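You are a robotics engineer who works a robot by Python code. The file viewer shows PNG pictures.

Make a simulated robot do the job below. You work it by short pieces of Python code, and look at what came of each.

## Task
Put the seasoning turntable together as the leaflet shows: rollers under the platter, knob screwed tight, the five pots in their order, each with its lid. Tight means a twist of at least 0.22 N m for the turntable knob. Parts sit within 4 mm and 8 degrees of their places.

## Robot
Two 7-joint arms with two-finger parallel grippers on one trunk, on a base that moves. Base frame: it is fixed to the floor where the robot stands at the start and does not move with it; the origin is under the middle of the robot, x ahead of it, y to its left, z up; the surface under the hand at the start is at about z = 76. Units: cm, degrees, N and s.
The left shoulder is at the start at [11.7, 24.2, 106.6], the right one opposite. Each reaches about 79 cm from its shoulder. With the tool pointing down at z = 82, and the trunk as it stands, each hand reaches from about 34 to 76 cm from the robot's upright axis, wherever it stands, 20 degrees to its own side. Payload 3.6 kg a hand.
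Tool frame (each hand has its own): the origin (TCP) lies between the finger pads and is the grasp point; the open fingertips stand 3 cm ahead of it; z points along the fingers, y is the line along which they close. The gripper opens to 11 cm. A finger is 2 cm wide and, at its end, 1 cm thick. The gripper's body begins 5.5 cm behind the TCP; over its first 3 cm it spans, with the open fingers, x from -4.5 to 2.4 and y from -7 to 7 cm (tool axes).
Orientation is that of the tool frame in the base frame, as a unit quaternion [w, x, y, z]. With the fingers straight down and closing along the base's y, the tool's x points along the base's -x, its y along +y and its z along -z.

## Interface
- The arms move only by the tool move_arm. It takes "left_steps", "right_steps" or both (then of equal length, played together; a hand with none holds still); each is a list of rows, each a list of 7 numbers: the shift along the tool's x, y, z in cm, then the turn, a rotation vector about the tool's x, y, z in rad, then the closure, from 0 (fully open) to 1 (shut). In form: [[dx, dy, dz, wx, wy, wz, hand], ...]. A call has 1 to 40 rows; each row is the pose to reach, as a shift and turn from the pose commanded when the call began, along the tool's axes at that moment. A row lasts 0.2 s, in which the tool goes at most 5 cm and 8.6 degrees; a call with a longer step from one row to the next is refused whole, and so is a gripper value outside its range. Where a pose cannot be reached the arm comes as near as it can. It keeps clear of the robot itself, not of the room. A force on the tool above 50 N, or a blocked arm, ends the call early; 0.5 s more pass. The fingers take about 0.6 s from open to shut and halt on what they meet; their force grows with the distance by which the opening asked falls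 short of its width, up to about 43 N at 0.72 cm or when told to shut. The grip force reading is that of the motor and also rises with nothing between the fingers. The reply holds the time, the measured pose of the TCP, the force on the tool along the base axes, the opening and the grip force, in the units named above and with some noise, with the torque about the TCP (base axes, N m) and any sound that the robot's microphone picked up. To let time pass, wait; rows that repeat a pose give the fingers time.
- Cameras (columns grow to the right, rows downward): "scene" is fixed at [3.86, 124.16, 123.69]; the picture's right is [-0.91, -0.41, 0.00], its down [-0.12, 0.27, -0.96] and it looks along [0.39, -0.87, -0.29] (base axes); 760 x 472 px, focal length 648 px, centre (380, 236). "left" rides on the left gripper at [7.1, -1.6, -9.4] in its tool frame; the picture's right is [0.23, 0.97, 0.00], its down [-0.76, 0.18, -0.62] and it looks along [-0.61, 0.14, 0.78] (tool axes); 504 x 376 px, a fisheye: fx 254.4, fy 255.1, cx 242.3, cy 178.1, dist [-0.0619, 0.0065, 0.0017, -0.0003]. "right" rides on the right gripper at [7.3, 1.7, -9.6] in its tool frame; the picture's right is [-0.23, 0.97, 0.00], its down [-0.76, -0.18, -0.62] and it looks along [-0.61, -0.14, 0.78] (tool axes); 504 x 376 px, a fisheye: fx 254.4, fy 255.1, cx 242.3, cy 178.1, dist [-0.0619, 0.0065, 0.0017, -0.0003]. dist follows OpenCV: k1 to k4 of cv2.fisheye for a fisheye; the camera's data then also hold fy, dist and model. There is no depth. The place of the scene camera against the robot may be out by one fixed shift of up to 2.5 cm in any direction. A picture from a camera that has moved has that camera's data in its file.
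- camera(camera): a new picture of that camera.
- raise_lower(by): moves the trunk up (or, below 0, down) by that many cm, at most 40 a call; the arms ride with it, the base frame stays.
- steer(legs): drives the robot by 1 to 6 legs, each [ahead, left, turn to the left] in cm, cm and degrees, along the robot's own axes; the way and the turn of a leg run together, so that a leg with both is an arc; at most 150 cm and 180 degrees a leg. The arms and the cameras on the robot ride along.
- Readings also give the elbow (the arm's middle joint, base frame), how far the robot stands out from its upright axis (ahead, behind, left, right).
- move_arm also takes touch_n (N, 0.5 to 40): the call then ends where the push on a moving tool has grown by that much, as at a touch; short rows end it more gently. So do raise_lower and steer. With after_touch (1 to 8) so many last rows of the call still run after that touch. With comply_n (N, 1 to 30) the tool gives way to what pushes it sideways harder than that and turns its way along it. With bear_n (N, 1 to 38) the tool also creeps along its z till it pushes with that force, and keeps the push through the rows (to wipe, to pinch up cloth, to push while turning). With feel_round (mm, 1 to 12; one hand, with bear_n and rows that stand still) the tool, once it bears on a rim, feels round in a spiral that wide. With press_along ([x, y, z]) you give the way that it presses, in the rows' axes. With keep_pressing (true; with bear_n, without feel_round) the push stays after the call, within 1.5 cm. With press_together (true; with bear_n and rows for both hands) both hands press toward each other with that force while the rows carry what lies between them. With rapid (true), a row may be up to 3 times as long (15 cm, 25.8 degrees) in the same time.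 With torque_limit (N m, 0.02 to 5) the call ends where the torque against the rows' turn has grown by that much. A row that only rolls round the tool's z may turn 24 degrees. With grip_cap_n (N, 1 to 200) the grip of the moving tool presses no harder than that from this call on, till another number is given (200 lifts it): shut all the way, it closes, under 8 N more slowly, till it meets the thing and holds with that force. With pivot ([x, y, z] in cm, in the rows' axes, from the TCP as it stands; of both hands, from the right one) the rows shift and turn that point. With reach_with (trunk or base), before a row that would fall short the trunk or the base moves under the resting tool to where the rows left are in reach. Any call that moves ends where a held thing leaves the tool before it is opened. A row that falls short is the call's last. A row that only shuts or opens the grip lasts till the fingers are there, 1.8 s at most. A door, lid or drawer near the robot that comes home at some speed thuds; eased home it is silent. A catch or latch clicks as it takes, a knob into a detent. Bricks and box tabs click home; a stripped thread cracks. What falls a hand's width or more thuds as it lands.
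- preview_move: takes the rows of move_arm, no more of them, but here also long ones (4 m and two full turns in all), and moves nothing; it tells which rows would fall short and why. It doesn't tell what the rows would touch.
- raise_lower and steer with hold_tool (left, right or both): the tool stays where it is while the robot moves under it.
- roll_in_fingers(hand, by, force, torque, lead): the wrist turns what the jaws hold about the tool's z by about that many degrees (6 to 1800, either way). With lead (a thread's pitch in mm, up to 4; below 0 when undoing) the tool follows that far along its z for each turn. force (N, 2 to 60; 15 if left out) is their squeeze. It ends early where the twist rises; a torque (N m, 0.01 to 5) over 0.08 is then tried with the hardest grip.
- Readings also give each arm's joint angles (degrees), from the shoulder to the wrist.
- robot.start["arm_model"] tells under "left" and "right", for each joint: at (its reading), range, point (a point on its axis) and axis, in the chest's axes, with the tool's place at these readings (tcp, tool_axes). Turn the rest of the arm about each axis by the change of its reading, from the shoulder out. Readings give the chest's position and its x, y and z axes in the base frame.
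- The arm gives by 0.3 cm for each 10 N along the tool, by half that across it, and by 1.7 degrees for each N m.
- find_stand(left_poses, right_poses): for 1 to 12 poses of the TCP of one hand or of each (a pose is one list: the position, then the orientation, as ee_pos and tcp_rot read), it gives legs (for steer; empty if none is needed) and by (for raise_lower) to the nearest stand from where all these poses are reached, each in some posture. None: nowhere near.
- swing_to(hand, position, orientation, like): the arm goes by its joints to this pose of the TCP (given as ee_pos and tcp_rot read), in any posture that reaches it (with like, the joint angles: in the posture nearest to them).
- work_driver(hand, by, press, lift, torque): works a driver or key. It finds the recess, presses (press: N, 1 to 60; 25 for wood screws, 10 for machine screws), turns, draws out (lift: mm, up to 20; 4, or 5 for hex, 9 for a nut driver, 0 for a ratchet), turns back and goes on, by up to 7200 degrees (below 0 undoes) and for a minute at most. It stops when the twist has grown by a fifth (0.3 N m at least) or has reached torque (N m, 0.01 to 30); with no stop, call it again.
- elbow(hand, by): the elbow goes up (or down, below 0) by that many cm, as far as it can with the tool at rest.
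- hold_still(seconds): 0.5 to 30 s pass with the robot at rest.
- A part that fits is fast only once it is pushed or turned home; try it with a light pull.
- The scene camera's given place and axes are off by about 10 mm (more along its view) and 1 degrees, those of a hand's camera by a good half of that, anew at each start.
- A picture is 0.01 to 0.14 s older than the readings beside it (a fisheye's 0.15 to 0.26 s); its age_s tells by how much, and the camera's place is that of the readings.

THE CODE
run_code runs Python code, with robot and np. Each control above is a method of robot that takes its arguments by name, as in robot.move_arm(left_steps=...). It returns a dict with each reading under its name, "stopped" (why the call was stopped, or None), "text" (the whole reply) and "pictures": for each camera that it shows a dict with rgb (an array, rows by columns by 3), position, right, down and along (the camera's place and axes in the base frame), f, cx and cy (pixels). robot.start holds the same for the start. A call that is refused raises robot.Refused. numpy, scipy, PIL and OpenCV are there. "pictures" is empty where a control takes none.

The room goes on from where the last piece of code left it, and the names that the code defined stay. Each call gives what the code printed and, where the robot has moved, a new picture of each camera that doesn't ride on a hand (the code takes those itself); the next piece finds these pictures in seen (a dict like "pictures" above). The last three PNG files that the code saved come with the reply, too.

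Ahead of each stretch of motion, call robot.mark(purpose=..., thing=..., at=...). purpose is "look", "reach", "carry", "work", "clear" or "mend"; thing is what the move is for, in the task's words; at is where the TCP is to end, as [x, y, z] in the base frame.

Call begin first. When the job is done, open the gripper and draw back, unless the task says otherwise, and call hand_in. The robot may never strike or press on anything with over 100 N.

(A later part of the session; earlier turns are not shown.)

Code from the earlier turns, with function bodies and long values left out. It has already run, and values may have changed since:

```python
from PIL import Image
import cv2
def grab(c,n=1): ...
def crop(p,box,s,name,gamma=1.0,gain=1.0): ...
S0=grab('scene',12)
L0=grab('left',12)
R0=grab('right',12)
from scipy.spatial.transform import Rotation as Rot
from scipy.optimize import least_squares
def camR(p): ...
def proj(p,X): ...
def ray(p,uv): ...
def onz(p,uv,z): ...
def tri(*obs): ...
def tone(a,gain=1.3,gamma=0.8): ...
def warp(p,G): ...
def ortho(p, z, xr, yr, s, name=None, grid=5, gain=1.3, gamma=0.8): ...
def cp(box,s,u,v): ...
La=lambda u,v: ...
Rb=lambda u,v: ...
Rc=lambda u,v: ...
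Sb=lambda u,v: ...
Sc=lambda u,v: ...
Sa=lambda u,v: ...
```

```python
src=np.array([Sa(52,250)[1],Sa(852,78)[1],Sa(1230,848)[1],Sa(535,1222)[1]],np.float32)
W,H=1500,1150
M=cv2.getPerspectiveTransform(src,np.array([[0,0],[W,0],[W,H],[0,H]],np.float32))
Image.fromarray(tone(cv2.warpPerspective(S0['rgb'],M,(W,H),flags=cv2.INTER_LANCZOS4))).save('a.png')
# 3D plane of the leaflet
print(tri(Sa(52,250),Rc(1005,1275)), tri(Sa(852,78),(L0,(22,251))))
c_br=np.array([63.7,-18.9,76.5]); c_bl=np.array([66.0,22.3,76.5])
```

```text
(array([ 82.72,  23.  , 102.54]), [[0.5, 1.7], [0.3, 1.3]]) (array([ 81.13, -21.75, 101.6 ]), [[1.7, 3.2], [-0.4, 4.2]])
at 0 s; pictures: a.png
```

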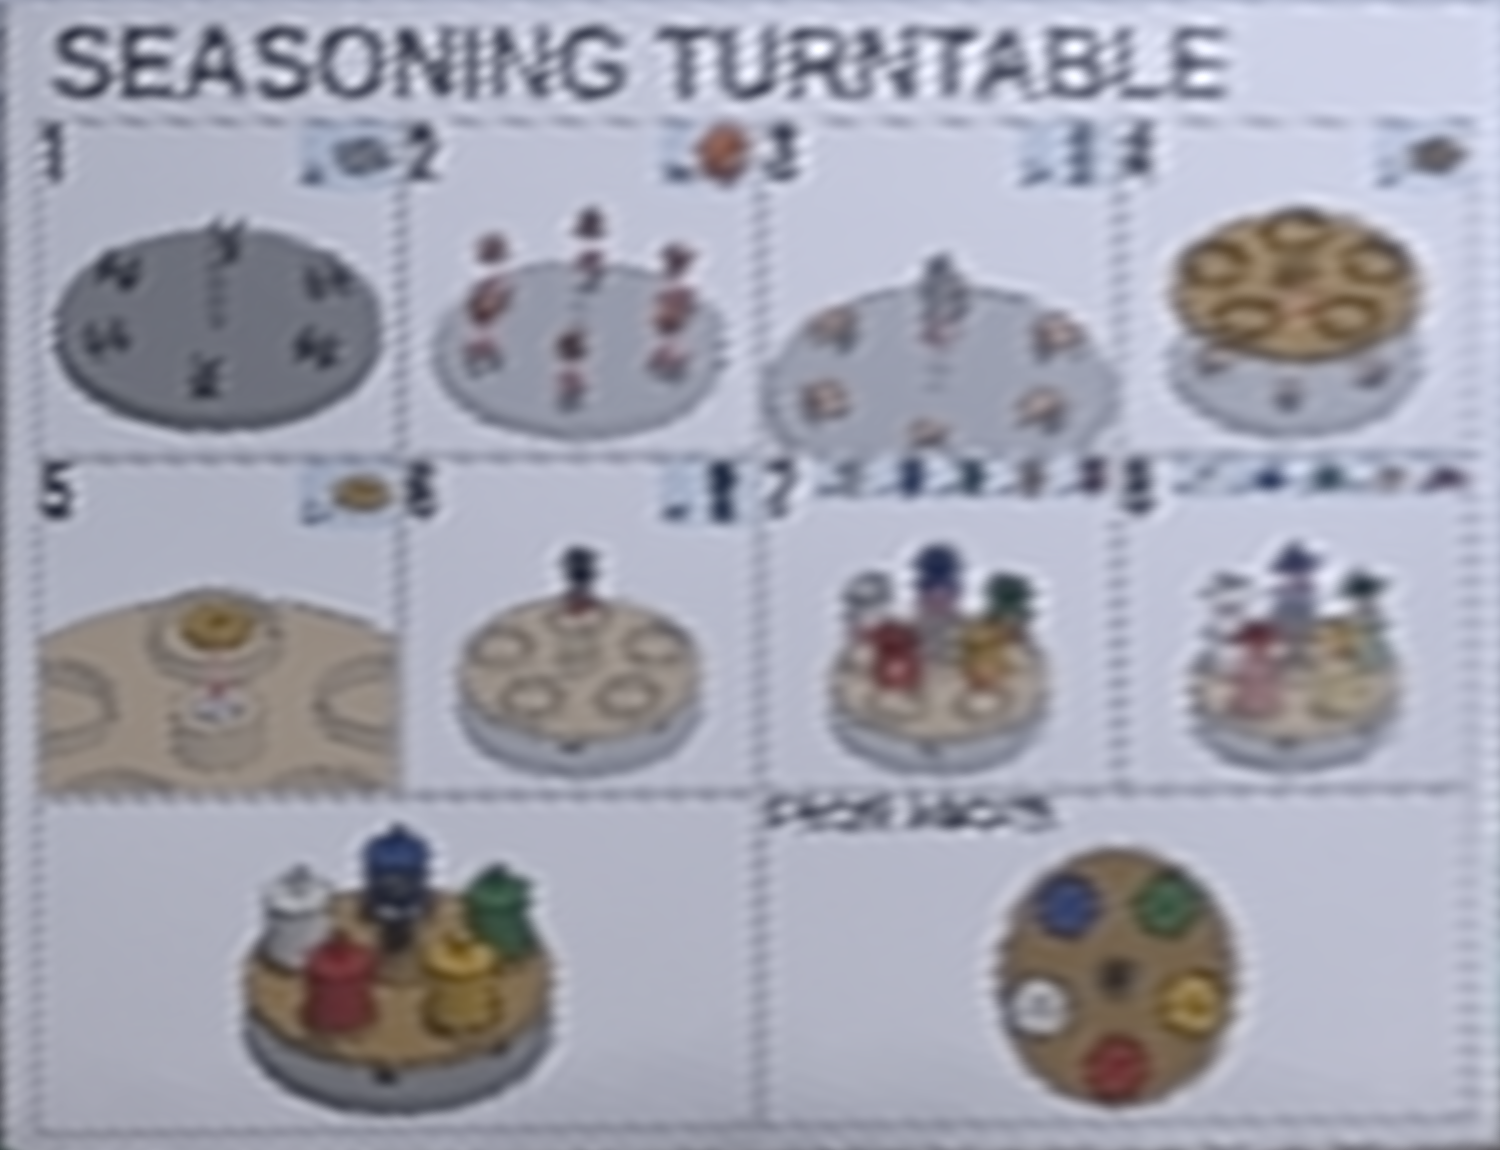

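```python
r=robot.camera(camera='left'); print(r['text']); print(r.keys())
A=[]
for i in range(6):
    r=robot.camera(camera='left'); A.append(list(r['left_ee_pos'])+list(r['left_tcp_rot'])+list(r['pictures']['left']['position'])+list(r['pictures']['left']['along']))
with np.printoptions(precision=4): print(np.array(A))
def q2R(q): return Rot.from_quat([q[1],q[2],q[3],q[0]])
def R2q(R):
    q=R.as_quat(); return [float(q[3]),float(q[0]),float(q[1]),float(q[2])]
DOWN=q2R([0,0,1,0])
def yawR(psi): return Rot.from_euler('z',psi,degrees=True)*DOWN
def pose(p,psi): return list(map(float,p))+R2q(yawR(psi))
Lp=[pose((70,38,83),0),pose((45.5,31,80),-92.7),pose((52,46,80),-92.7),pose((51,-5.5,81),-92.7),pose((58,-1.5,81),-32.7),pose((44,-2,81),27.3),pose((51,2.5,85),0)]
Rp=[pose((72.5,-41.5,81),0),pose((74.5,-30.5,80),0),pose((43,-26,81),0),pose((51,2.5,85),0),pose((57,7,85),36),pose((49,10,85),90),pose((41,-40,80),0)]
print(robot.find_stand(left_poses=Lp,right_poses=Rp))
for p in Lp: print(robot.find_stand(left_poses=[p])['text'])
for p in Rp: print(robot.find_stand(right_poses=[p])['text'])
```

```text
taken
dict_keys(['stopped', 'text', 'taken', 'pictures'])
Traceback (most recent call last):
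  File "code6", line 5, in <module>
    r=robot.camera(camera='left'); A.append(list(r['left_ee_pos'])+list(r['left_tcp_rot'])+list(r['pictures']['left']['position'])+list(r['pictures']['left']['along']))
                                                 ~^^^^^^^^^^^^^^^
KeyError: 'left_ee_pos'
at 0 s; pictures: none, as the robot has not moved
```

```python
A=[]
for i in range(4):
    r=robot.camera(camera='left'); A.append(list(r['pictures']['left']['position'])+list(r['pictures']['left']['along']))
with np.printoptions(precision=4): print(np.array(A))
def q2R(q): return Rot.from_quat([q[1],q[2],q[3],q[0]])
def R2q(R):
    q=R.as_quat(); return [float(q[3]),float(q[0]),float(q[1]),float(q[2])]
DOWN=q2R([0,0,1,0])
def yawR(psi): return Rot.from_euler('z',psi,degrees=True)*DOWN
def pose(p,psi): return list(map(float,p))+R2q(yawR(psi))
Lp=[pose((70,38,83),0),pose((45.5,31,80),-92.7),pose((52,46,80),-92.7),pose((51,-5.5,81),-92.7),pose((58,-1.5,81),-32.7),pose((44,-2,81),27.3),pose((51,2.5,85),0)]
Rp=[pose((72.5,-41.5,81),0),pose((74.5,-30.5,80),0),pose((43,-26,81),0),pose((51,2.5,85),0),pose((57,7,85),36),pose((49,10,85),90),pose((41,-40,80),0)]
print(robot.find_stand(left_poses=Lp,right_poses=Rp))
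for p in Lp: print(robot.find_stand(left_poses=[p]))
for p in Rp: print(robot.find_stand(right_poses=[p]))
import inspect
print([m for m in dir(robot) if not m.startswith('_')])
```

```text
[[ 39.41    14.28   117.4      0.6051   0.1421  -0.7834]
 [ 39.41    14.28   117.4      0.6051   0.1421  -0.7834]
 [ 39.41    14.28   117.4      0.6051   0.1421  -0.7834]
 [ 39.41    14.28   117.4      0.6051   0.1421  -0.7834]]
{'stopped': None, 'text': 'legs: None\nby: None', 'legs': None, 'by': None, 'pictures': {}}
{'stopped': None, 'text': 'legs: [[7.5, 7.5, 0.0]]\nby: -10.0', 'legs': [[7.5, 7.5, 0.0]], 'by': -10.0, 'pictures': {}}
{'stopped': None, 'text': 'legs: []\nby: 0.0', 'legs': [], 'by': 0.0, 'pictures': {}}
{'stopped': None, 'text': 'legs: []\nby: 0.0', 'legs': [], 'by': 0.0, 'pictures': {}}
{'stopped': None, 'text': 'legs: []\nby: -10.0', 'legs': [], 'by': -10.0, 'pictures': {}}
{'stopped': None, 'text': 'legs: [[7.5, 0.0, 0.0]]\nby: 0.0', 'legs': [[7.5, 0.0, 0.0]], 'by': 0.0, 'pictures': {}}
{'stopped': None, 'text': 'legs: []\nby: 0.0', 'legs': [], 'by': 0.0, 'pictures': {}}
{'stopped': None, 'text': 'legs: []\nby: 0.0', 'legs': [], 'by': 0.0, 'pictures': {}}
{'stopped': None, 'text': 'legs: [[7.5, -7.5, 0.0], [0.0, 0.0, 15.0]]\nby: -10.0', 'legs': [[7.5, -7.5, 0.0], [0.0, 0.0, 15.0]], 'by': -10.0, 'pictures': {}}
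{'stopped': None, 'text': 'legs: [[7.5, 0.0, 0.0], [0.0, 0.0, 15.0]]\nby: -10.0', 'legs': [[7.5, 0.0, 0.0], [0.0, 0.0, 15.0]], 'by': -10.0, 'pictures': {}}
{'stopped': None, 'text': 'legs: []\nby: 0.0', 'legs': [], 'by': 0.0, 'pictures': {}}
{'stopped': None, 'text': 'legs: []\nby: 0.0', 'legs': [], 'by': 0.0, 'pictures': {}}
{'stopped': None, 'text': 'legs: [[0.0, 0.0, 15.0]]\nby: 0.0', 'legs': [[0.0, 0.0, 15.0]], 'by': 0.0, 'pictures': {}}
{'stopped': None, 'text': 'legs: [[0.0, 7.5, 0.0]]\nby: 0.0', 'legs': [[0.0, 7.5, 0.0]], 'by': 0.0, 'pictures': {}}
{'stopped': None, 'text': 'legs: []\nby: 0.0', 'legs': [], 'by': 0.0, 'pictures': {}}
['Refused', 'start']
at 0 s; pictures: scene
```

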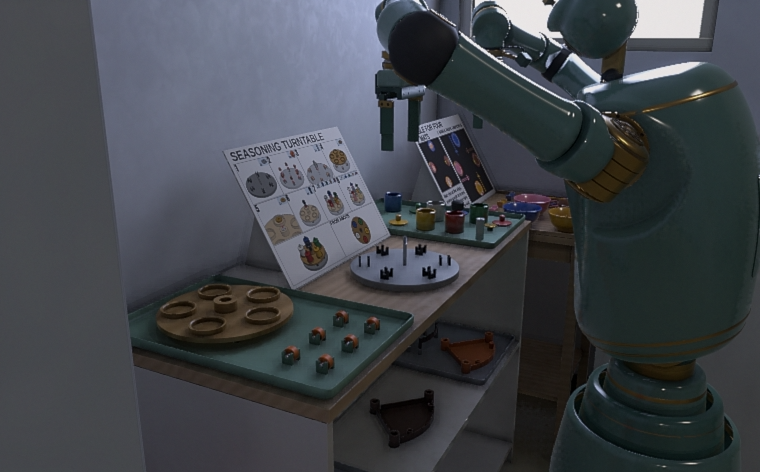

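```python
ST=dict(robot.start)
def meas(h,r=None):
    r=r or ST
    return np.array(r[h+'_ee_pos'],float),q2R(r[h+'_tcp_rot'])
CMD={h:meas(h) for h in ['left','right']}
def row(h,p,R,g,frm=None):
    p0,R0_=frm or CMD[h]
    return list(map(float,R0_.inv().apply(np.asarray(p,float)-p0)))+list(map(float,(R0_.inv()*R).as_rotvec()))+[float(g)]
def prev(h,ps):
    r=robot.preview_move(**{h+'_steps':[row(h,p,R if isinstance(R,Rot) else yawR(R),0) for p,R in ps]})
    return r['text']
for p in [((70,38,83),0),((70,38,83),30),((45.5,31,80),-92.7),((45.5,31,80),87.3),((51,-5.5,81),-92.7),((58,-1.5,81),-32.7),((44,-2,81),27.3),((58,6,81),27.3),((58,6,81),-152.7),((51,2.5,85),0)]:
    print('L',p,prev('left',[p]))
for p in [((72.5,-41.5,83),0),((74.5,-30.5,81),0),((43,-26,81),0),((51,2.5,85),0),((57,7,85),36),((49,10,85),90),((49,10,85),45),((41,-40,80),0)]:
    print('R',p,prev('right',[p]))
```

```text
L ((70, 38, 83), 0) every row is in reach
L ((70, 38, 83), 30) every row is in reach
L ((45.5, 31, 80), -92.7) every row is in reach
L ((45.5, 31, 80), 87.3) every row is in reach
L ((51, -5.5, 81), -92.7) every row is in reach
L ((58, -1.5, 81), -32.7) every row is in reach
L ((44, -2, 81), 27.3) every row is in reach
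L ((58, 6, 81), 27.3) every row is in reach
L ((58, 6, 81), -152.7) every row is in reach
L ((51, 2.5, 85), 0) every row is in reach
R ((72.5, -41.5, 83), 0) right hand would fall short: row 1 (row 1: joint 7 at its end (1 is at the shoulder); short by 23.9 cm and 0.0 degrees; the last pose is in reach with the trunk moved by -10.0 cm; with reach_with the robot looks for a place from which the rows are in reach)
R ((74.5, -30.5, 81), 0) right hand would fall short: row 1 (row 1: joint 7 at its end (1 is at the shoulder); short by 16.7 cm and 0.0 degrees; the last pose is in reach with the trunk moved by -10.0 cm; with reach_with the robot looks for a place from which the rows are in reach)
R ((43, -26, 81), 0) every row is in reach
R ((51, 2.5, 85), 0) every row is in reach
R ((57, 7, 85), 36) right hand would fall short: row 1 (row 1: joint 7 at its end (1 is at the shoulder); short by 2.9 cm and 3.0 degrees; another posture of the arm reaches the last pose; with reach_with the robot looks for a place from which the rows are in reach)
R ((49, 10, 85), 90) right hand would fall short: row 1 (row 1: joint 7 at its end (1 is at the shoulder); short by 18.6 cm and 42.0 degrees; the last pose is in reach with the trunk moved by 5.0 cm; with reach_with the robot looks for a place from which the rows are in reach)
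R ((49, 10, 85), 45) right hand would fall short: row 1 (row 1: the arm would meet the other arm; short by 8.3 cm and 10.0 degrees; the last pose is in reach with the trunk moved by 5.0 cm; with reach_with the robot looks for a place from which the rows are in reach)
R ((41, -40, 80), 0) every row is in reach
at 0 s; pictures: scene
```

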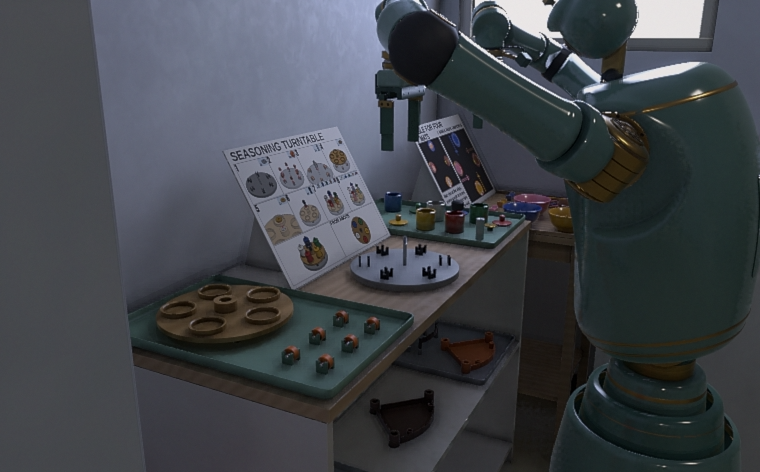

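```python
AM=robot.start['arm_model']
def chest(r=None):
    r=r or ST
    return np.array(r['chest position'],float),np.array(r['chest axes'],float).T
def fk(h,q,ch=None,pts=False):
    m=AM[h]; T=np.eye(4); P=[]
    for i in range(7):
        a=np.array(m['axis'][i]); a=a/np.linalg.norm(a); p=np.array(m['point'][i])
        P.append(T[:3,:3]@p+T[:3,3])
        R=Rot.from_rotvec(a*np.radians(q[i]-m['at'][i])).as_matrix()
        Ti=np.eye(4); Ti[:3,:3]=R; Ti[:3,3]=p-R@p; T=T@Ti
    c,C=ch or chest()
    pos=c+C@(T[:3,:3]@np.array(m['tcp'])+T[:3,3]); R=C@T[:3,:3]@np.array(m['tool_axes']).T
    if pts: return pos,Rot.from_matrix(R),[c+C@p for p in P]
    return pos,Rot.from_matrix(R)
def ik(h,p,R,q0,ch=None,w=0.002):
    lo,hi=np.array(AM[h]['range']).T
    def f(q):
        a,b=fk(h,q,ch); return np.r_[a-p,(b*R.inv()).as_rotvec()*20,w*(q-q0)]
    s=least_squares(f,np.clip(q0,lo+.1,hi-.1),bounds=(lo,hi))
    return s.x,np.linalg.norm(s.fun[:6])
for h in ['left','right']:
    a,b,P_=fk(h,ST[h+'_joint angles'],pts=True); print(a,R2q(b),np.array(P_))
q0=np.array(ST['right_joint angles'])
for p in [(72.5,-41.5,83),(74.5,-30.5,81),(43,-26,81),(51,2.5,85),(49,10,85),(57,7,85),(41,-40,80)]:
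    for psi in [-120,-90,-60,-30,0,30]:
        q,e=ik('right',np.array(p),yawR(psi),q0); print(p,psi,q.round(0),round(e,2))
```

```text
[ 46.55  15.94 108.  ] [-0.0002769464040901856, -0.0009351525522587989, 0.9999992431840906, -0.0007499477577765212] [[ 11.71  17.43 106.58]
 [ 11.71  24.23 106.58]
 [ 17.64  29.99 110.97]
 [ 33.15  41.12 121.96]
 [ 38.95  33.85 124.61]
 [ 46.56  15.96 127.  ]
 [ 46.56  15.96 121.51]]
[ 41.5  -21.53 107.69] [-0.00031521849080869623, 0.00018653994756253177, 0.9999999256139336, -0.00012088125723512588] [[ 11.71 -17.3  106.58]
 [ 11.71 -24.11 106.58]
 [ 16.79 -31.42 109.47]
 [ 30.46 -46.68 117.56]
 [ 35.53 -39.43 121.45]
 [ 41.51 -21.52 126.68]
 [ 41.51 -21.53 121.19]]
(72.5, -41.5, 83) -120 [ 101.   21.  -90.   11. -119.   97. -100.] 2.26
(72.5, -41.5, 83) -90 [ 101.   21.  -90.   11. -119.   97. -130.] 2.26
(72.5, -41.5, 83) -60 [ 101.   21.  -90.   11. -120.   97. -160.] 2.26
(72.5, -41.5, 83) -30 [ 109.   29. -121.   32.  -90.   85. -172.] 3.16
(72.5, -41.5, 83) 0 [ 119.   35. -134.   57.  -90.   66. -172.] 6.97
(72.5, -41.5, 83) 30 [ 126.   35. -147.   74.  -98.   48. -172.] 10.99
(74.5, -30.5, 81) -120 [ 100.   11.  -90.   11. -119.   95.  -88.] 2.31
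(74.5, -30.5, 81) -90 [  99.   11.  -89.   11. -120.   95. -119.] 2.31
(74.5, -30.5, 81) -60 [  99.   11.  -89.   11. -120.   95. -149.] 2.31
(74.5, -30.5, 81) -30 [ 104.   13. -118.   19.  -91.   89. -172.] 2.43
(74.5, -30.5, 81) 0 [ 112.   23. -126.   49.  -90.   71. -172.] 5.42
(74.5, -30.5, 81) 30 [ 122.   24. -143.   68.  -90.   50. -172.] 9.47
(43, -26, 81) -120 [  83.   63.  -78.  127. -138.  109.  -32.] 0.0
(43, -26, 81) -90 [  89.   63.  -84.  127. -135.  105.  -59.] 0.0
(43, -26, 81) -60 [  94.   63.  -90.  127. -133.  102.  -87.] 0.0
(43, -26, 81) -30 [  98.   63.  -94.  127. -131.  100. -116.] 0.0
(43, -26, 81) 0 [ 101.   63.  -99.  127. -129.   98. -145.] 0.0
(43, -26, 81) 30 [ 109.   62. -107.  127. -126.   93. -172.] 0.0
(51, 2.5, 85) -120 [  87.    5.  -71.   87. -160.  134.  -34.] 0.0
(51, 2.5, 85) -90 [  92.    6.  -77.   87. -149.  125.  -56.] 0.0
(51, 2.5, 85) -60 [  96.    7.  -83.   87. -140.  118.  -81.] 0.0
(51, 2.5, 85) -30 [ 100.    7.  -87.   87. -133.  112. -107.] 0.0
(51, 2.5, 85) 0 [ 103.    8.  -91.   87. -127.  108. -135.] 0.0
(51, 2.5, 85) 30 [ 105.    7.  -94.   87. -123.  104. -163.] 0.0
(49, 10, 85) -120 [  88.   -8.  -73.   77. -160.  131.  -28.] 0.0
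(49, 10, 85) -90 [  93.   -6.  -79.   77. -148.  123.  -52.] 0.0
(49, 10, 85) -60 [  97.   -6.  -84.   77. -140.  117.  -77.] 0.0
(49, 10, 85) -30 [ 100.   -6.  -88.   77. -133.  112. -104.] 0.0
(49, 10, 85) 0 [ 103.   -6.  -91.   77. -127.  107. -132.] 0.0
(49, 10, 85) 30 [ 105.   -6.  -94.   77. -123.  104. -160.] 0.0
(57, 7, 85) -120 [  95.   -7.  -77.   59. -147.  119.  -36.] 0.0
(57, 7, 85) -90 [  98.   -6.  -82.   59. -139.  114.  -63.] 0.0
(57, 7, 85) -60 [ 100.   -6.  -87.   59. -132.  111.  -91.] 0.0
(57, 7, 85) -30 [ 102.   -6.  -90.   59. -127.  108. -119.] 0.0
(57, 7, 85) 0 [ 104.   -6.  -93.   59. -123.  105. -148.] 0.0
(57, 7, 85) 30 [ 117.   -9. -115.   60.  -91.   86. -172.] 0.14
(41, -40, 80) -120 [ 105.   85. -104.  122. -126.   92.  -49.] 0.0
(41, -40, 80) -90 [ 106.   85. -105.  122. -126.   92.  -79.] 0.0
(41, -40, 80) -60 [ 107.   85. -106.  122. -126.   92. -109.] 0.0
(41, -40, 80) -30 [ 108.   85. -107.  122. -126.   92. -139.] 0.0
(41, -40, 80) 0 [ 109.   85. -108.  122. -125.   92. -169.] 0.0
(41, -40, 80) 30 [ 139.   74. -147.  128. -129.   80. -172.] 4.56
at 0 s; pictures: none, as the robot has not moved
```

```python
def ov(p,box,s,name,polys=(),pts=(),gain=1.5,gamma=0.7):
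    x0,y0,x1,y1=box
    a=np.asarray(p['rgb'],np.float32)[y0:y1,x0:x1]
    a=tone(cv2.resize(a,None,fx=s,fy=s,interpolation=cv2.INTER_CUBIC),gain,gamma).copy()
    f=lambda X:((proj(p,np.asarray(X,float))-[x0,y0]+.5)*s-.5)
    for pl in polys:
        col=(255,255,0)
        if isinstance(pl,tuple): pl,col=pl
        cv2.polylines(a,[np.round(f(pl)*16).astype(np.int32)],False,col,1,cv2.LINE_AA,4)
    for X in pts:
        u=f(X); cv2.drawMarker(a,tuple(np.round(u).astype(int).tolist()),(255,0,255),cv2.MARKER_CROSS,10,1)
    if name: Image.fromarray(a).save(name)
    return a
def fingers(pos,R,gap):
    out=[]
    for sg in (-1,1):
        y=sg*gap/2
        out.append(pos+R.apply([[1,y,-3],[1,y,3],[-1,y,3],[-1,y,-3]]))
        out.append(pos+R.apply([[1,y,3],[1,y+sg,3],[-1,y+sg,3],[-1,y,3]]))
    return out
ov(L0,(40,100,400,270),4,'a.png',fingers(*meas('left'),11),gain=2)
ov(R0,(80,100,440,270),4,'b.png',fingers(*meas('right'),11),gain=2)
crop(L0,(300,55,420,150),12,'c.png',0.8,1.5)
for h,p in [('left',L0),('right',R0)]:
    a,R=meas(h); print(R.inv().apply(p['position']-a), R.inv().apply(camR(p)))
```

```text
[ 7.09 -1.54 -9.46] [[ 0.23  0.97  0.  ]
 [-0.76  0.18 -0.62]
 [-0.61  0.14  0.78]]
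[ 7.26  1.91 -9.58] [[-0.23  0.97  0.  ]
 [-0.76 -0.17 -0.62]
 [-0.61 -0.14  0.78]]
at 0 s; pictures: a.png, b.png, c.png
```

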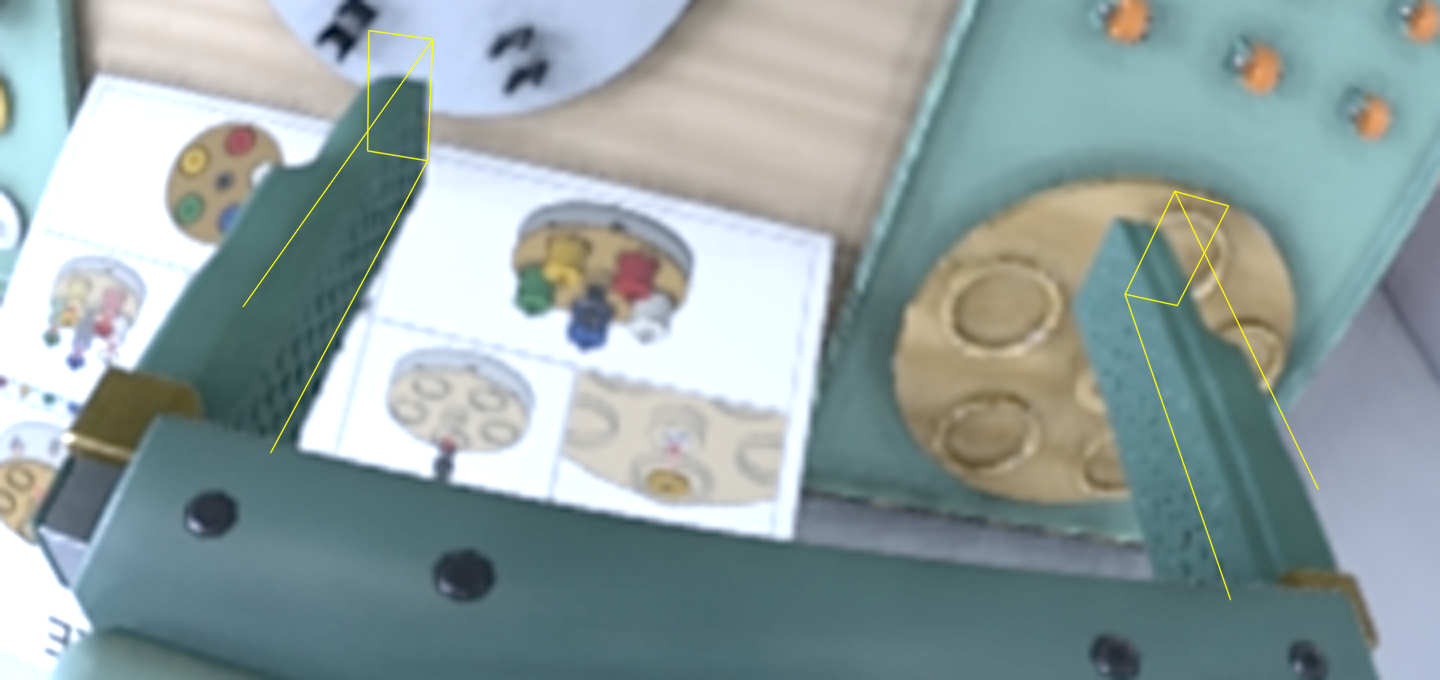

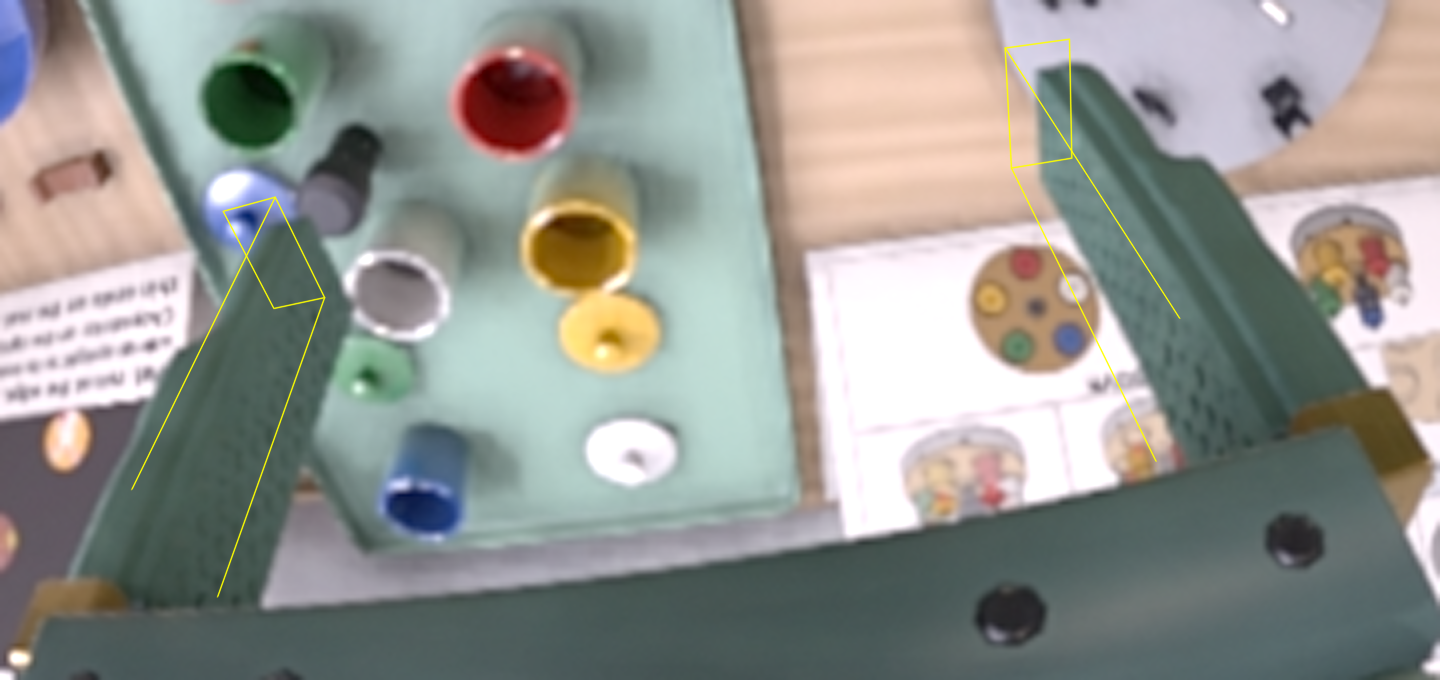

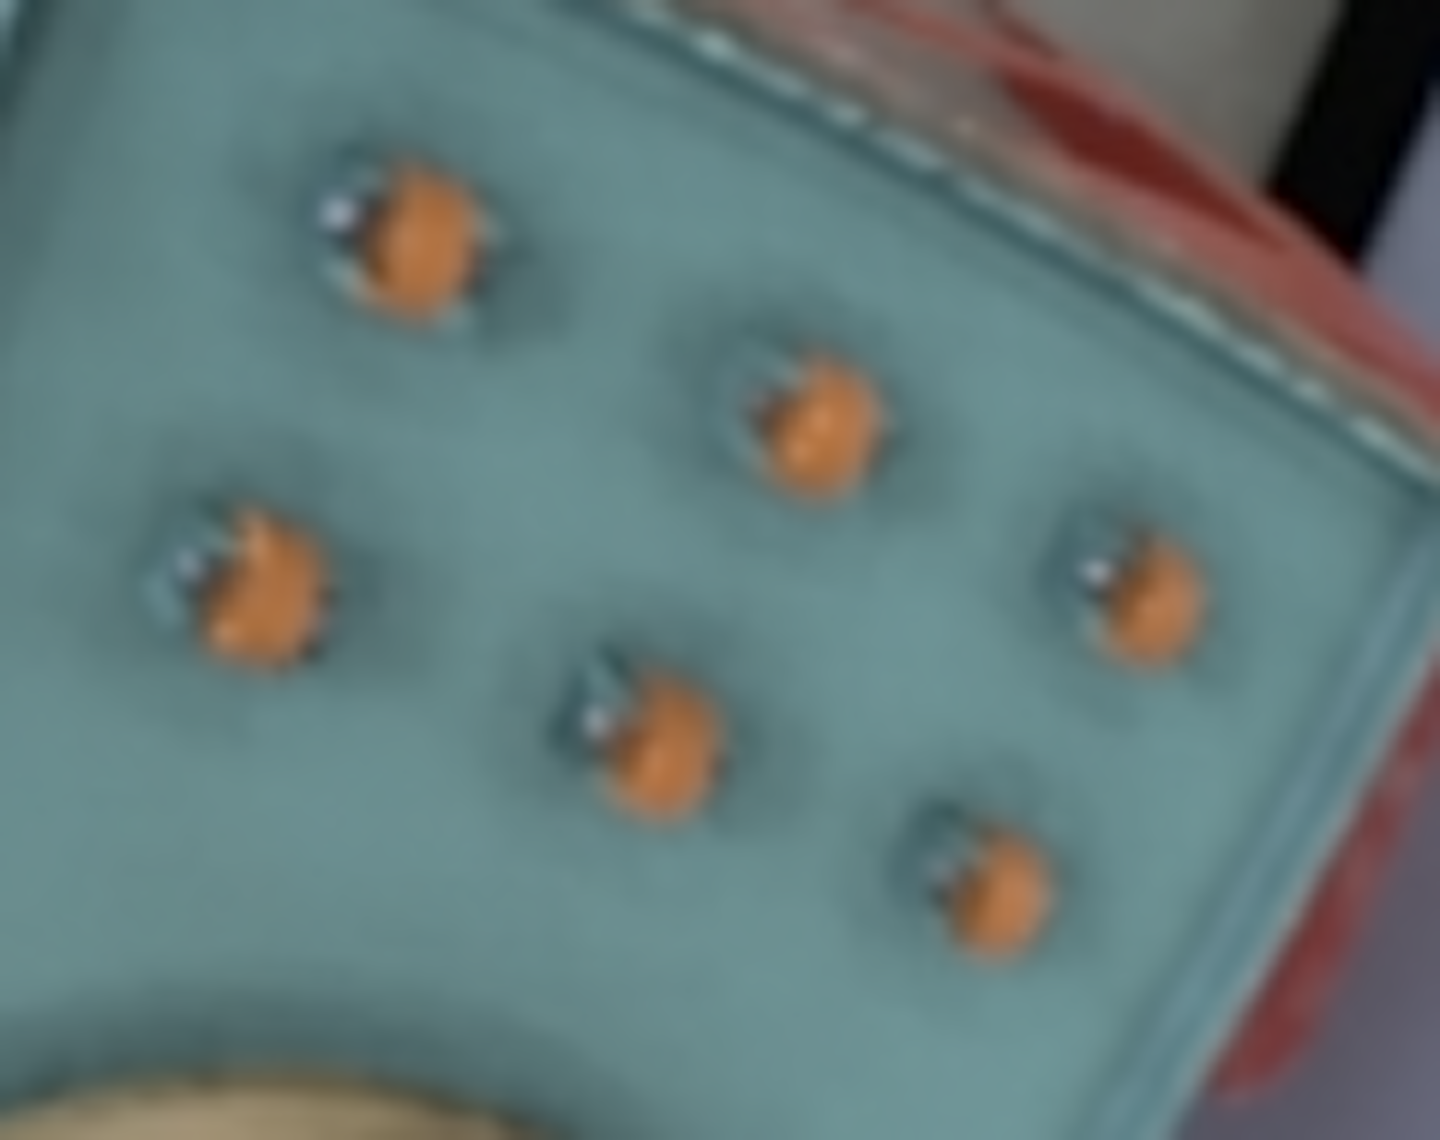

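```python
MOUNT={}
for h,p in [('left',L0),('right',R0)]:
    a,R=fk(h,AM[h]['at'],chest(robot.start))
    MOUNT[h]=(R.inv().apply(p['position']-a), R.inv()*Rot.from_matrix(camR(p).T))
    print(MOUNT[h][0])
def tcp_of(h,p):
    t,Rm=MOUNT[h]; R=Rot.from_matrix(camR(p).T)*Rm.inv()
    return p['position']-R.apply(t),R
PICS={'L0':L0,'R0':R0}
L0['h']='left'; R0['h']='right'
def shot(h,name=None,n=4):
    p=grab(h,n); p['h']=h; p['gap']=ST[h+'_finger_gap']; p.pop('r',None)
    if name: PICS[name]=p
    return p
def true_pose(h):
    return tcp_of(h,robot.camera(camera=h)['pictures'][h])
def psi_of(R):
    y=R.apply([0,1,0]); return (np.degrees(np.arctan2(y[1],y[0]))-90+180)%360-180
def tilt_of(R):
    z=R.apply([0,0,1]); return np.degrees(z[:2])
GRIP={'left':0.0,'right':0.0}
def report(r,hs=('left','right')):
    print('t',r['time_s'],'stopped:',r['stopped'])
    for h in hs:
        a,R=true_pose(h)
        print(h,'pos',a,'psi %.1f'%psi_of(R),'tilt',tilt_of(R),'err',a-CMD[h][0],'F',r[h+'_contact_force'],'M',r[h+'_moment'],'gap',r[h+'_finger_gap'],'gF',r[h+'_grip_force'],'q',r[h+'_joint angles'])
    known=set(robot.start.keys())
    ex={k:v for k,v in r.items() if k not in known}
    if ex: print(ex)
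def sync(h): CMD[h]=true_pose(h)
robot.mark(purpose='reach',thing='rollers',at=[46.5,15.9,102])
r=robot.raise_lower(by=-6); ST=r
print(r['text'])
sync('left'); sync('right'); report(r)
L1=shot('left','L1',6); R1=shot('right','R1',6)
```

```text
[ 7.13 -1.63 -9.4 ]
[ 7.19  1.69 -9.56]
time_s: 1.3
left_ee_pos: [46.47, 15.73, 102.09]
left_tcp_rot: [-0.001, -0.001, 1.0, 0.0]
left_contact_force: [0.1, 0.2, 0.2]
left_moment: [-0.04, -0.02, 0.01]
left_finger_gap: 10.99
left_grip_force: 0.1
left_joint angles: [156.5, 38.3, -106.9, 110.2, 163.8, -111.1, 102.9]
left_elbow: [33.19, 41.27, 119.01]
right_ee_pos: [41.49, -21.65, 101.66]
right_tcp_rot: [-0.001, 0.0, 1.0, 0.001]
right_contact_force: [-0.7, 0.1, 0.2]
right_moment: [-0.03, 0.02, -0.02]
right_finger_gap: 11.0
right_grip_force: 0.1
right_joint angles: [141.5, 53.2, -83.4, 122.6, -105.3, 133.3, -154.1]
right_elbow: [32.03, -47.08, 111.44]
trunk travel left (down, up): [-12.4, 63.9]
robot x, y, heading: [0.06, 0.04, 0.1]
stands out: [52.0, 27.0, 48.2, 53.9]
chest position: [12.38, 0.12, 101.09]
chest axes: [[0.9382, 0.0, -0.346], [0.0, 1.0, 0.0], [0.346, 0.0001, 0.9382]]
t 1.3 stopped: None
left pos [ 46.47  15.64 102.19] psi 0.1 tilt [0.08 0.02] err [0. 0. 0.] F [0.1, 0.2, 0.2] M [-0.04, -0.02, 0.01] gap 10.99 gF 0.1 q [156.5, 38.3, -106.9, 110.2, 163.8, -111.1, 102.9]
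right pos [ 41.36 -21.58 101.75] psi 0.1 tilt [-0.09  0.1 ] err [0. 0. 0.] F [-0.7, 0.1, 0.2] M [-0.03, 0.02, -0.02] gap 11.0 gF 0.1 q [141.5, 53.2, -83.4, 122.6, -105.3, 133.3, -154.1]
at 1 s; pictures: scene
```

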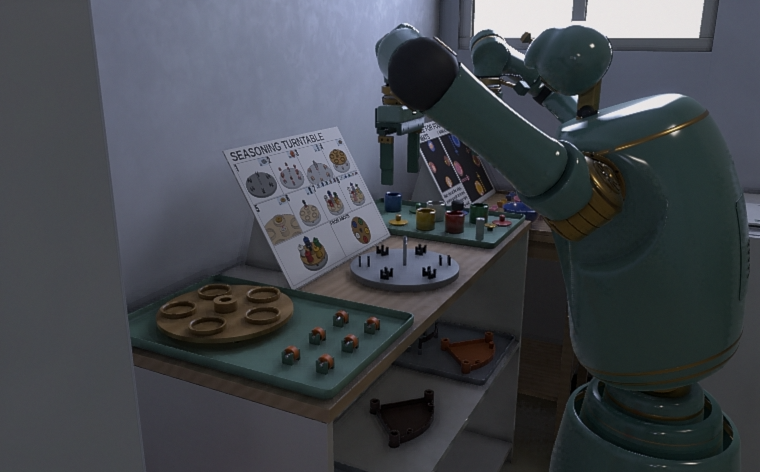

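```python
for h in ['left','right']:
    a,R=fk(h,ST[h+'_joint angles']); print(h,a,psi_of(R),tilt_of(R), ST[h+'_ee_pos'], true_pose(h)[0])
print(L1['position'],L1['along'],L1['right'])
for p in [((70,38,83),-30),((45.5,31,80),-92.7),((51,-5.5,81),-92.7),((58,-1.5,81),-32.7),((44,-2,81),27.3),((58,6,81),27.3),((51,2.5,85),0)]:
    print('L',p,prev('left',[p]))
for p in [((72.5,-41.5,83),-70),((74.5,-30.5,81),-70),((43,-26,81),-60),((51,2.5,85),-60),((41,-40,80),-60)]:
    print('R',p,prev('right',[p]))
    print(ik('right',np.array(p[0]),yawR(p[1]),np.array(ST['right_joint angles'])))
```

```text
left [ 46.36  15.95 102.1 ] 0.045410789483128156 [-0.06  0.08] [46.47, 15.73, 102.09] [ 46.47  15.64 102.19]
right [ 41.29 -21.48 101.78] 0.10294545609582428 [-0.04 -0.05] [41.49, -21.65, 101.66] [ 41.36 -21.58 101.75]
[ 39.33  13.99 111.58] [ 0.61  0.14 -0.78] [-0.23  0.97  0.  ]
L ((70, 38, 83), -30) every row is in reach
L ((45.5, 31, 80), -92.7) every row is in reach
L ((51, -5.5, 81), -92.7) every row is in reach
L ((58, -1.5, 81), -32.7) every row is in reach
L ((44, -2, 81), 27.3) every row is in reach
L ((58, 6, 81), 27.3) every row is in reach
L ((51, 2.5, 85), 0) every row is in reach
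R ((72.5, -41.5, 83), -70) right hand would fall short: row 1 (row 1: the arm is stretched; short by 0.7 cm and 1.0 degrees; the last pose is in reach with the trunk moved by -5.0 cm; with reach_with the robot looks for a place from which the rows are in reach)
(array([ 112.4 ,   22.13,  -96.53,   11.48, -119.38,  109.5 , -156.01]), np.float64(0.43743254202616383))
R ((74.5, -30.5, 81), -70) right hand would fall short: row 1 (row 1: the arm is stretched; short by 0.5 cm and 1.0 degrees; the last pose is in reach with the trunk moved by -5.0 cm; with reach_with the robot looks for a place from which the rows are in reach)
(array([ 110.33,   11.69,  -95.52,   11.69, -118.88,  107.36, -144.28]), np.float64(0.2701941997758489))
R ((43, -26, 81), -60) every row is in reach
(array([ 108.94,   66.52,  -89.55,  134.05, -126.02,  109.26,  -87.63]), np.float64(0.0015173999789059036))
R ((51, 2.5, 85), -60) every row is in reach
(array([ 108.35,    8.15,  -81.41,   93.14, -133.4 ,  121.92,  -77.26]), np.float64(0.0012548966004577219))
R ((41, -40, 80), -60) every row is in reach
(array([ 121.63,   91.22, -104.32,  128.88, -125.83,  106.55, -116.11]), np.float64(0.0011999742908256053))
at 1 s; pictures: scene
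```

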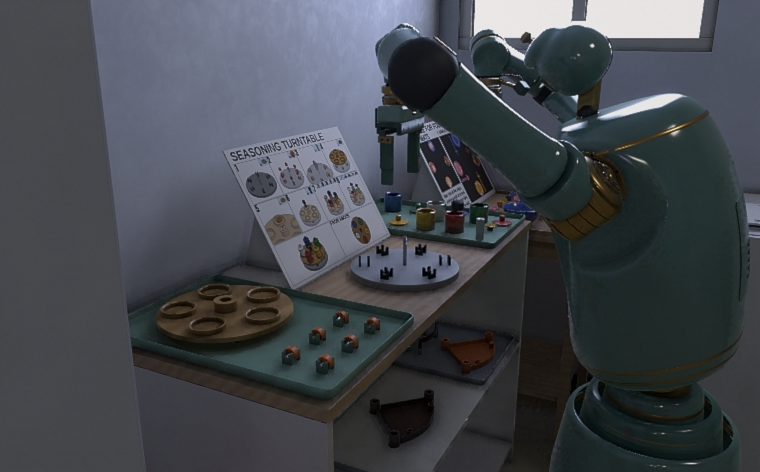

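```python
from scipy.spatial.transform import Slerp
def G(gap): return float(np.clip(1-gap/11.0,0,1))
def plan(h,keys,sm=1.6):
    """keys: list of dict(p, R|psi, gap, v(cm/s), w(deg/s), hold(s)); returns list of (p,R,g) at 0.2 s"""
    p,R=CMD[h]; g=GRIP[h]
    T=[0.0]; Ps=[np.array(p,float)]; Rs=[R]; Gs=[g]
    for k in keys:
        p2=np.array(k.get('p',Ps[-1]),float)
        R2=k['R'] if 'R' in k else (yawR(k['psi']) if 'psi' in k else Rs[-1])
        g2=G(k['gap']) if 'gap' in k else Gs[-1]
        d=np.linalg.norm(p2-Ps[-1]); a=np.degrees((Rs[-1].inv()*R2).magnitude())
        t=max(d/k.get('v',20),a/k.get('w',40),k.get('t',0),1e-3)
        T.append(T[-1]+t/0.2); Ps.append(p2); Rs.append(R2); Gs.append(g2)
    T=np.array(T); n=int(np.ceil(T[-1]+sm-1e-6)); sc=(n-sm)/T[-1]; T=T*sc
    sl=Slerp(T,Rot.concatenate(Rs)); Ps=np.array(Ps); out=[]
    for i in range(1,n+1):
        ts=np.clip(i-np.linspace(0,sm,9),0,T[-1])
        pp=np.stack([np.interp(ts,T,Ps[:,j]) for j in range(3)],1).mean(0)
        out.append((pp,sl(ts).mean(),float(np.clip(np.interp(ts,T,Gs).mean(),0,1))))
    return out
LOG=[]
def play(tr,quiet=False,**kw):
    global ST
    n=max(len(v) for v in tr.values())
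    tr={h:v+[v[-1]]*(n-len(v)) for h,v in tr.items()}
    args={h+'_steps':[row(h,*x) for x in v] for h,v in tr.items()}
    r=robot.move_arm(**args,**kw); ST=r
    for h,v in tr.items():
        CMD[h]=(v[-1][0],v[-1][1]); GRIP[h]=v[-1][2]
    if not quiet or r['stopped']: report(r,list(tr))
    for h in tr:
        LOG.append((h,CMD[h],true_pose(h),r))
        if r['stopped'] or any(k in kw for k in ('bear_n','comply_n')): sync(h)
    return r
def go(h,keys,sm=1.6,**kw): return play({h:plan(h,keys,sm)},**kw)
def chk(h,keys):
    tr=plan(h,keys); return len(tr),robot.preview_move(**{h+'_steps':[row(h,*x) for x in tr]})['text']
k=[dict(p=(45.3,31.0,88),psi=-92.7,gap=4.4)]
print(chk('left',k))
robot.mark(purpose='reach',thing='roller 1',at=[45.3,31,88])
r=go('left',k)
L2=shot('left','L2',6)
crop(L2,(0,0,504,376),3,'a.png',0.8,1.3)
a,R=fk('left',ST['left_joint angles']); print(a,ST['left_ee_pos'])
```

```text
(14, 'every row is in reach')
t 5.4 stopped: None
left pos [45.37 31.18 87.94] psi -92.6 tilt [-0.21 -0.3 ] err [ 0.07  0.18 -0.06] F [0.6, 0.7, -0.4] M [-0.03, 0.04, -0.01] gap 4.38 gF 0.1 q [118.3, 71.8, -85.9, 126.0, 141.0, -121.3, 4.0]
{"left joints allow a turn about the tool's z of": [200.0, -190.0]}
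[45.23 31.15 87.85] [45.35, 31.14, 87.8]
at 5 s; pictures: scene, a.png
```

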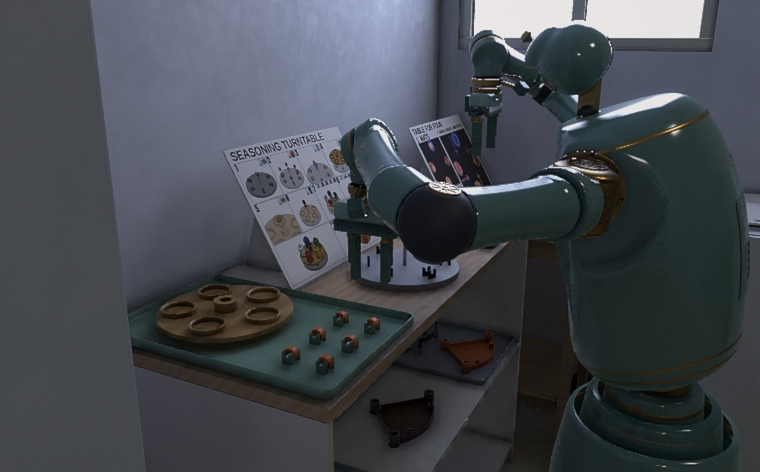

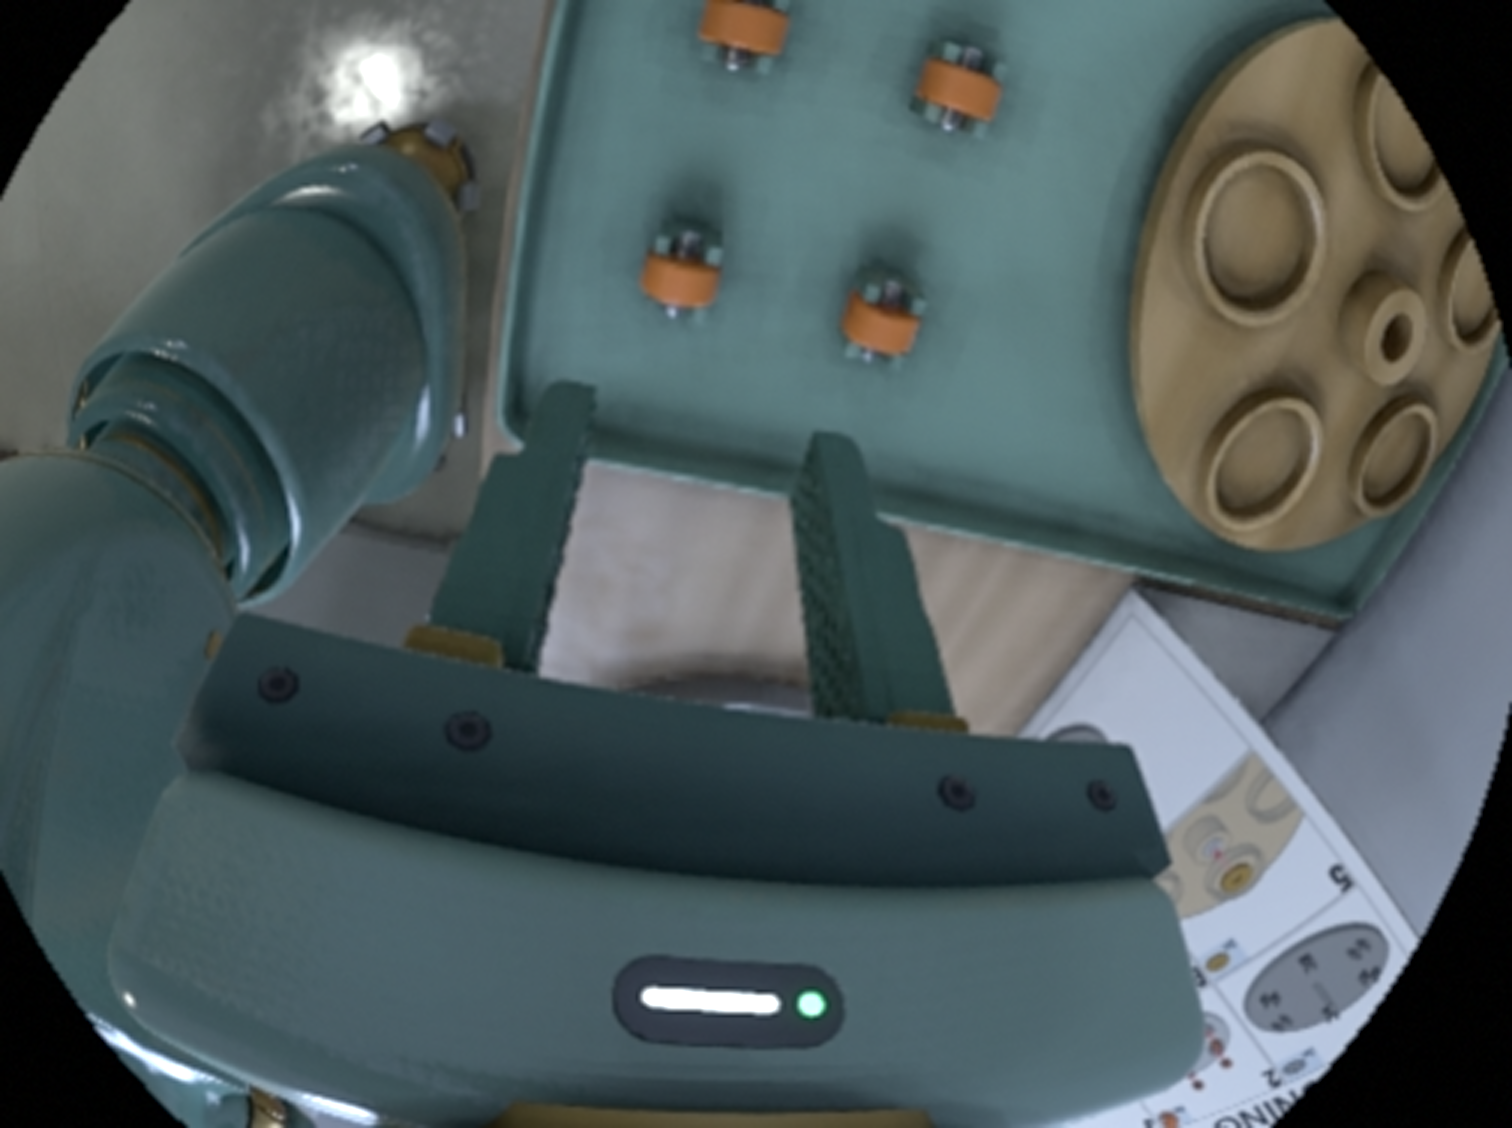

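```python
L2=shot('left','L2',12)
crop(L2,(200,0,350,130),10,'a.png',0.8,1.4)
ortho(L2,78.2,(41,56),(27,42),80,'b.png',grid=1)
S1=grab('scene',12)
crop(S1,(270,300,390,385),12,'c.png',0.8,1.4)
```

```text
at 5 s; pictures: a.png, b.png, c.png
```

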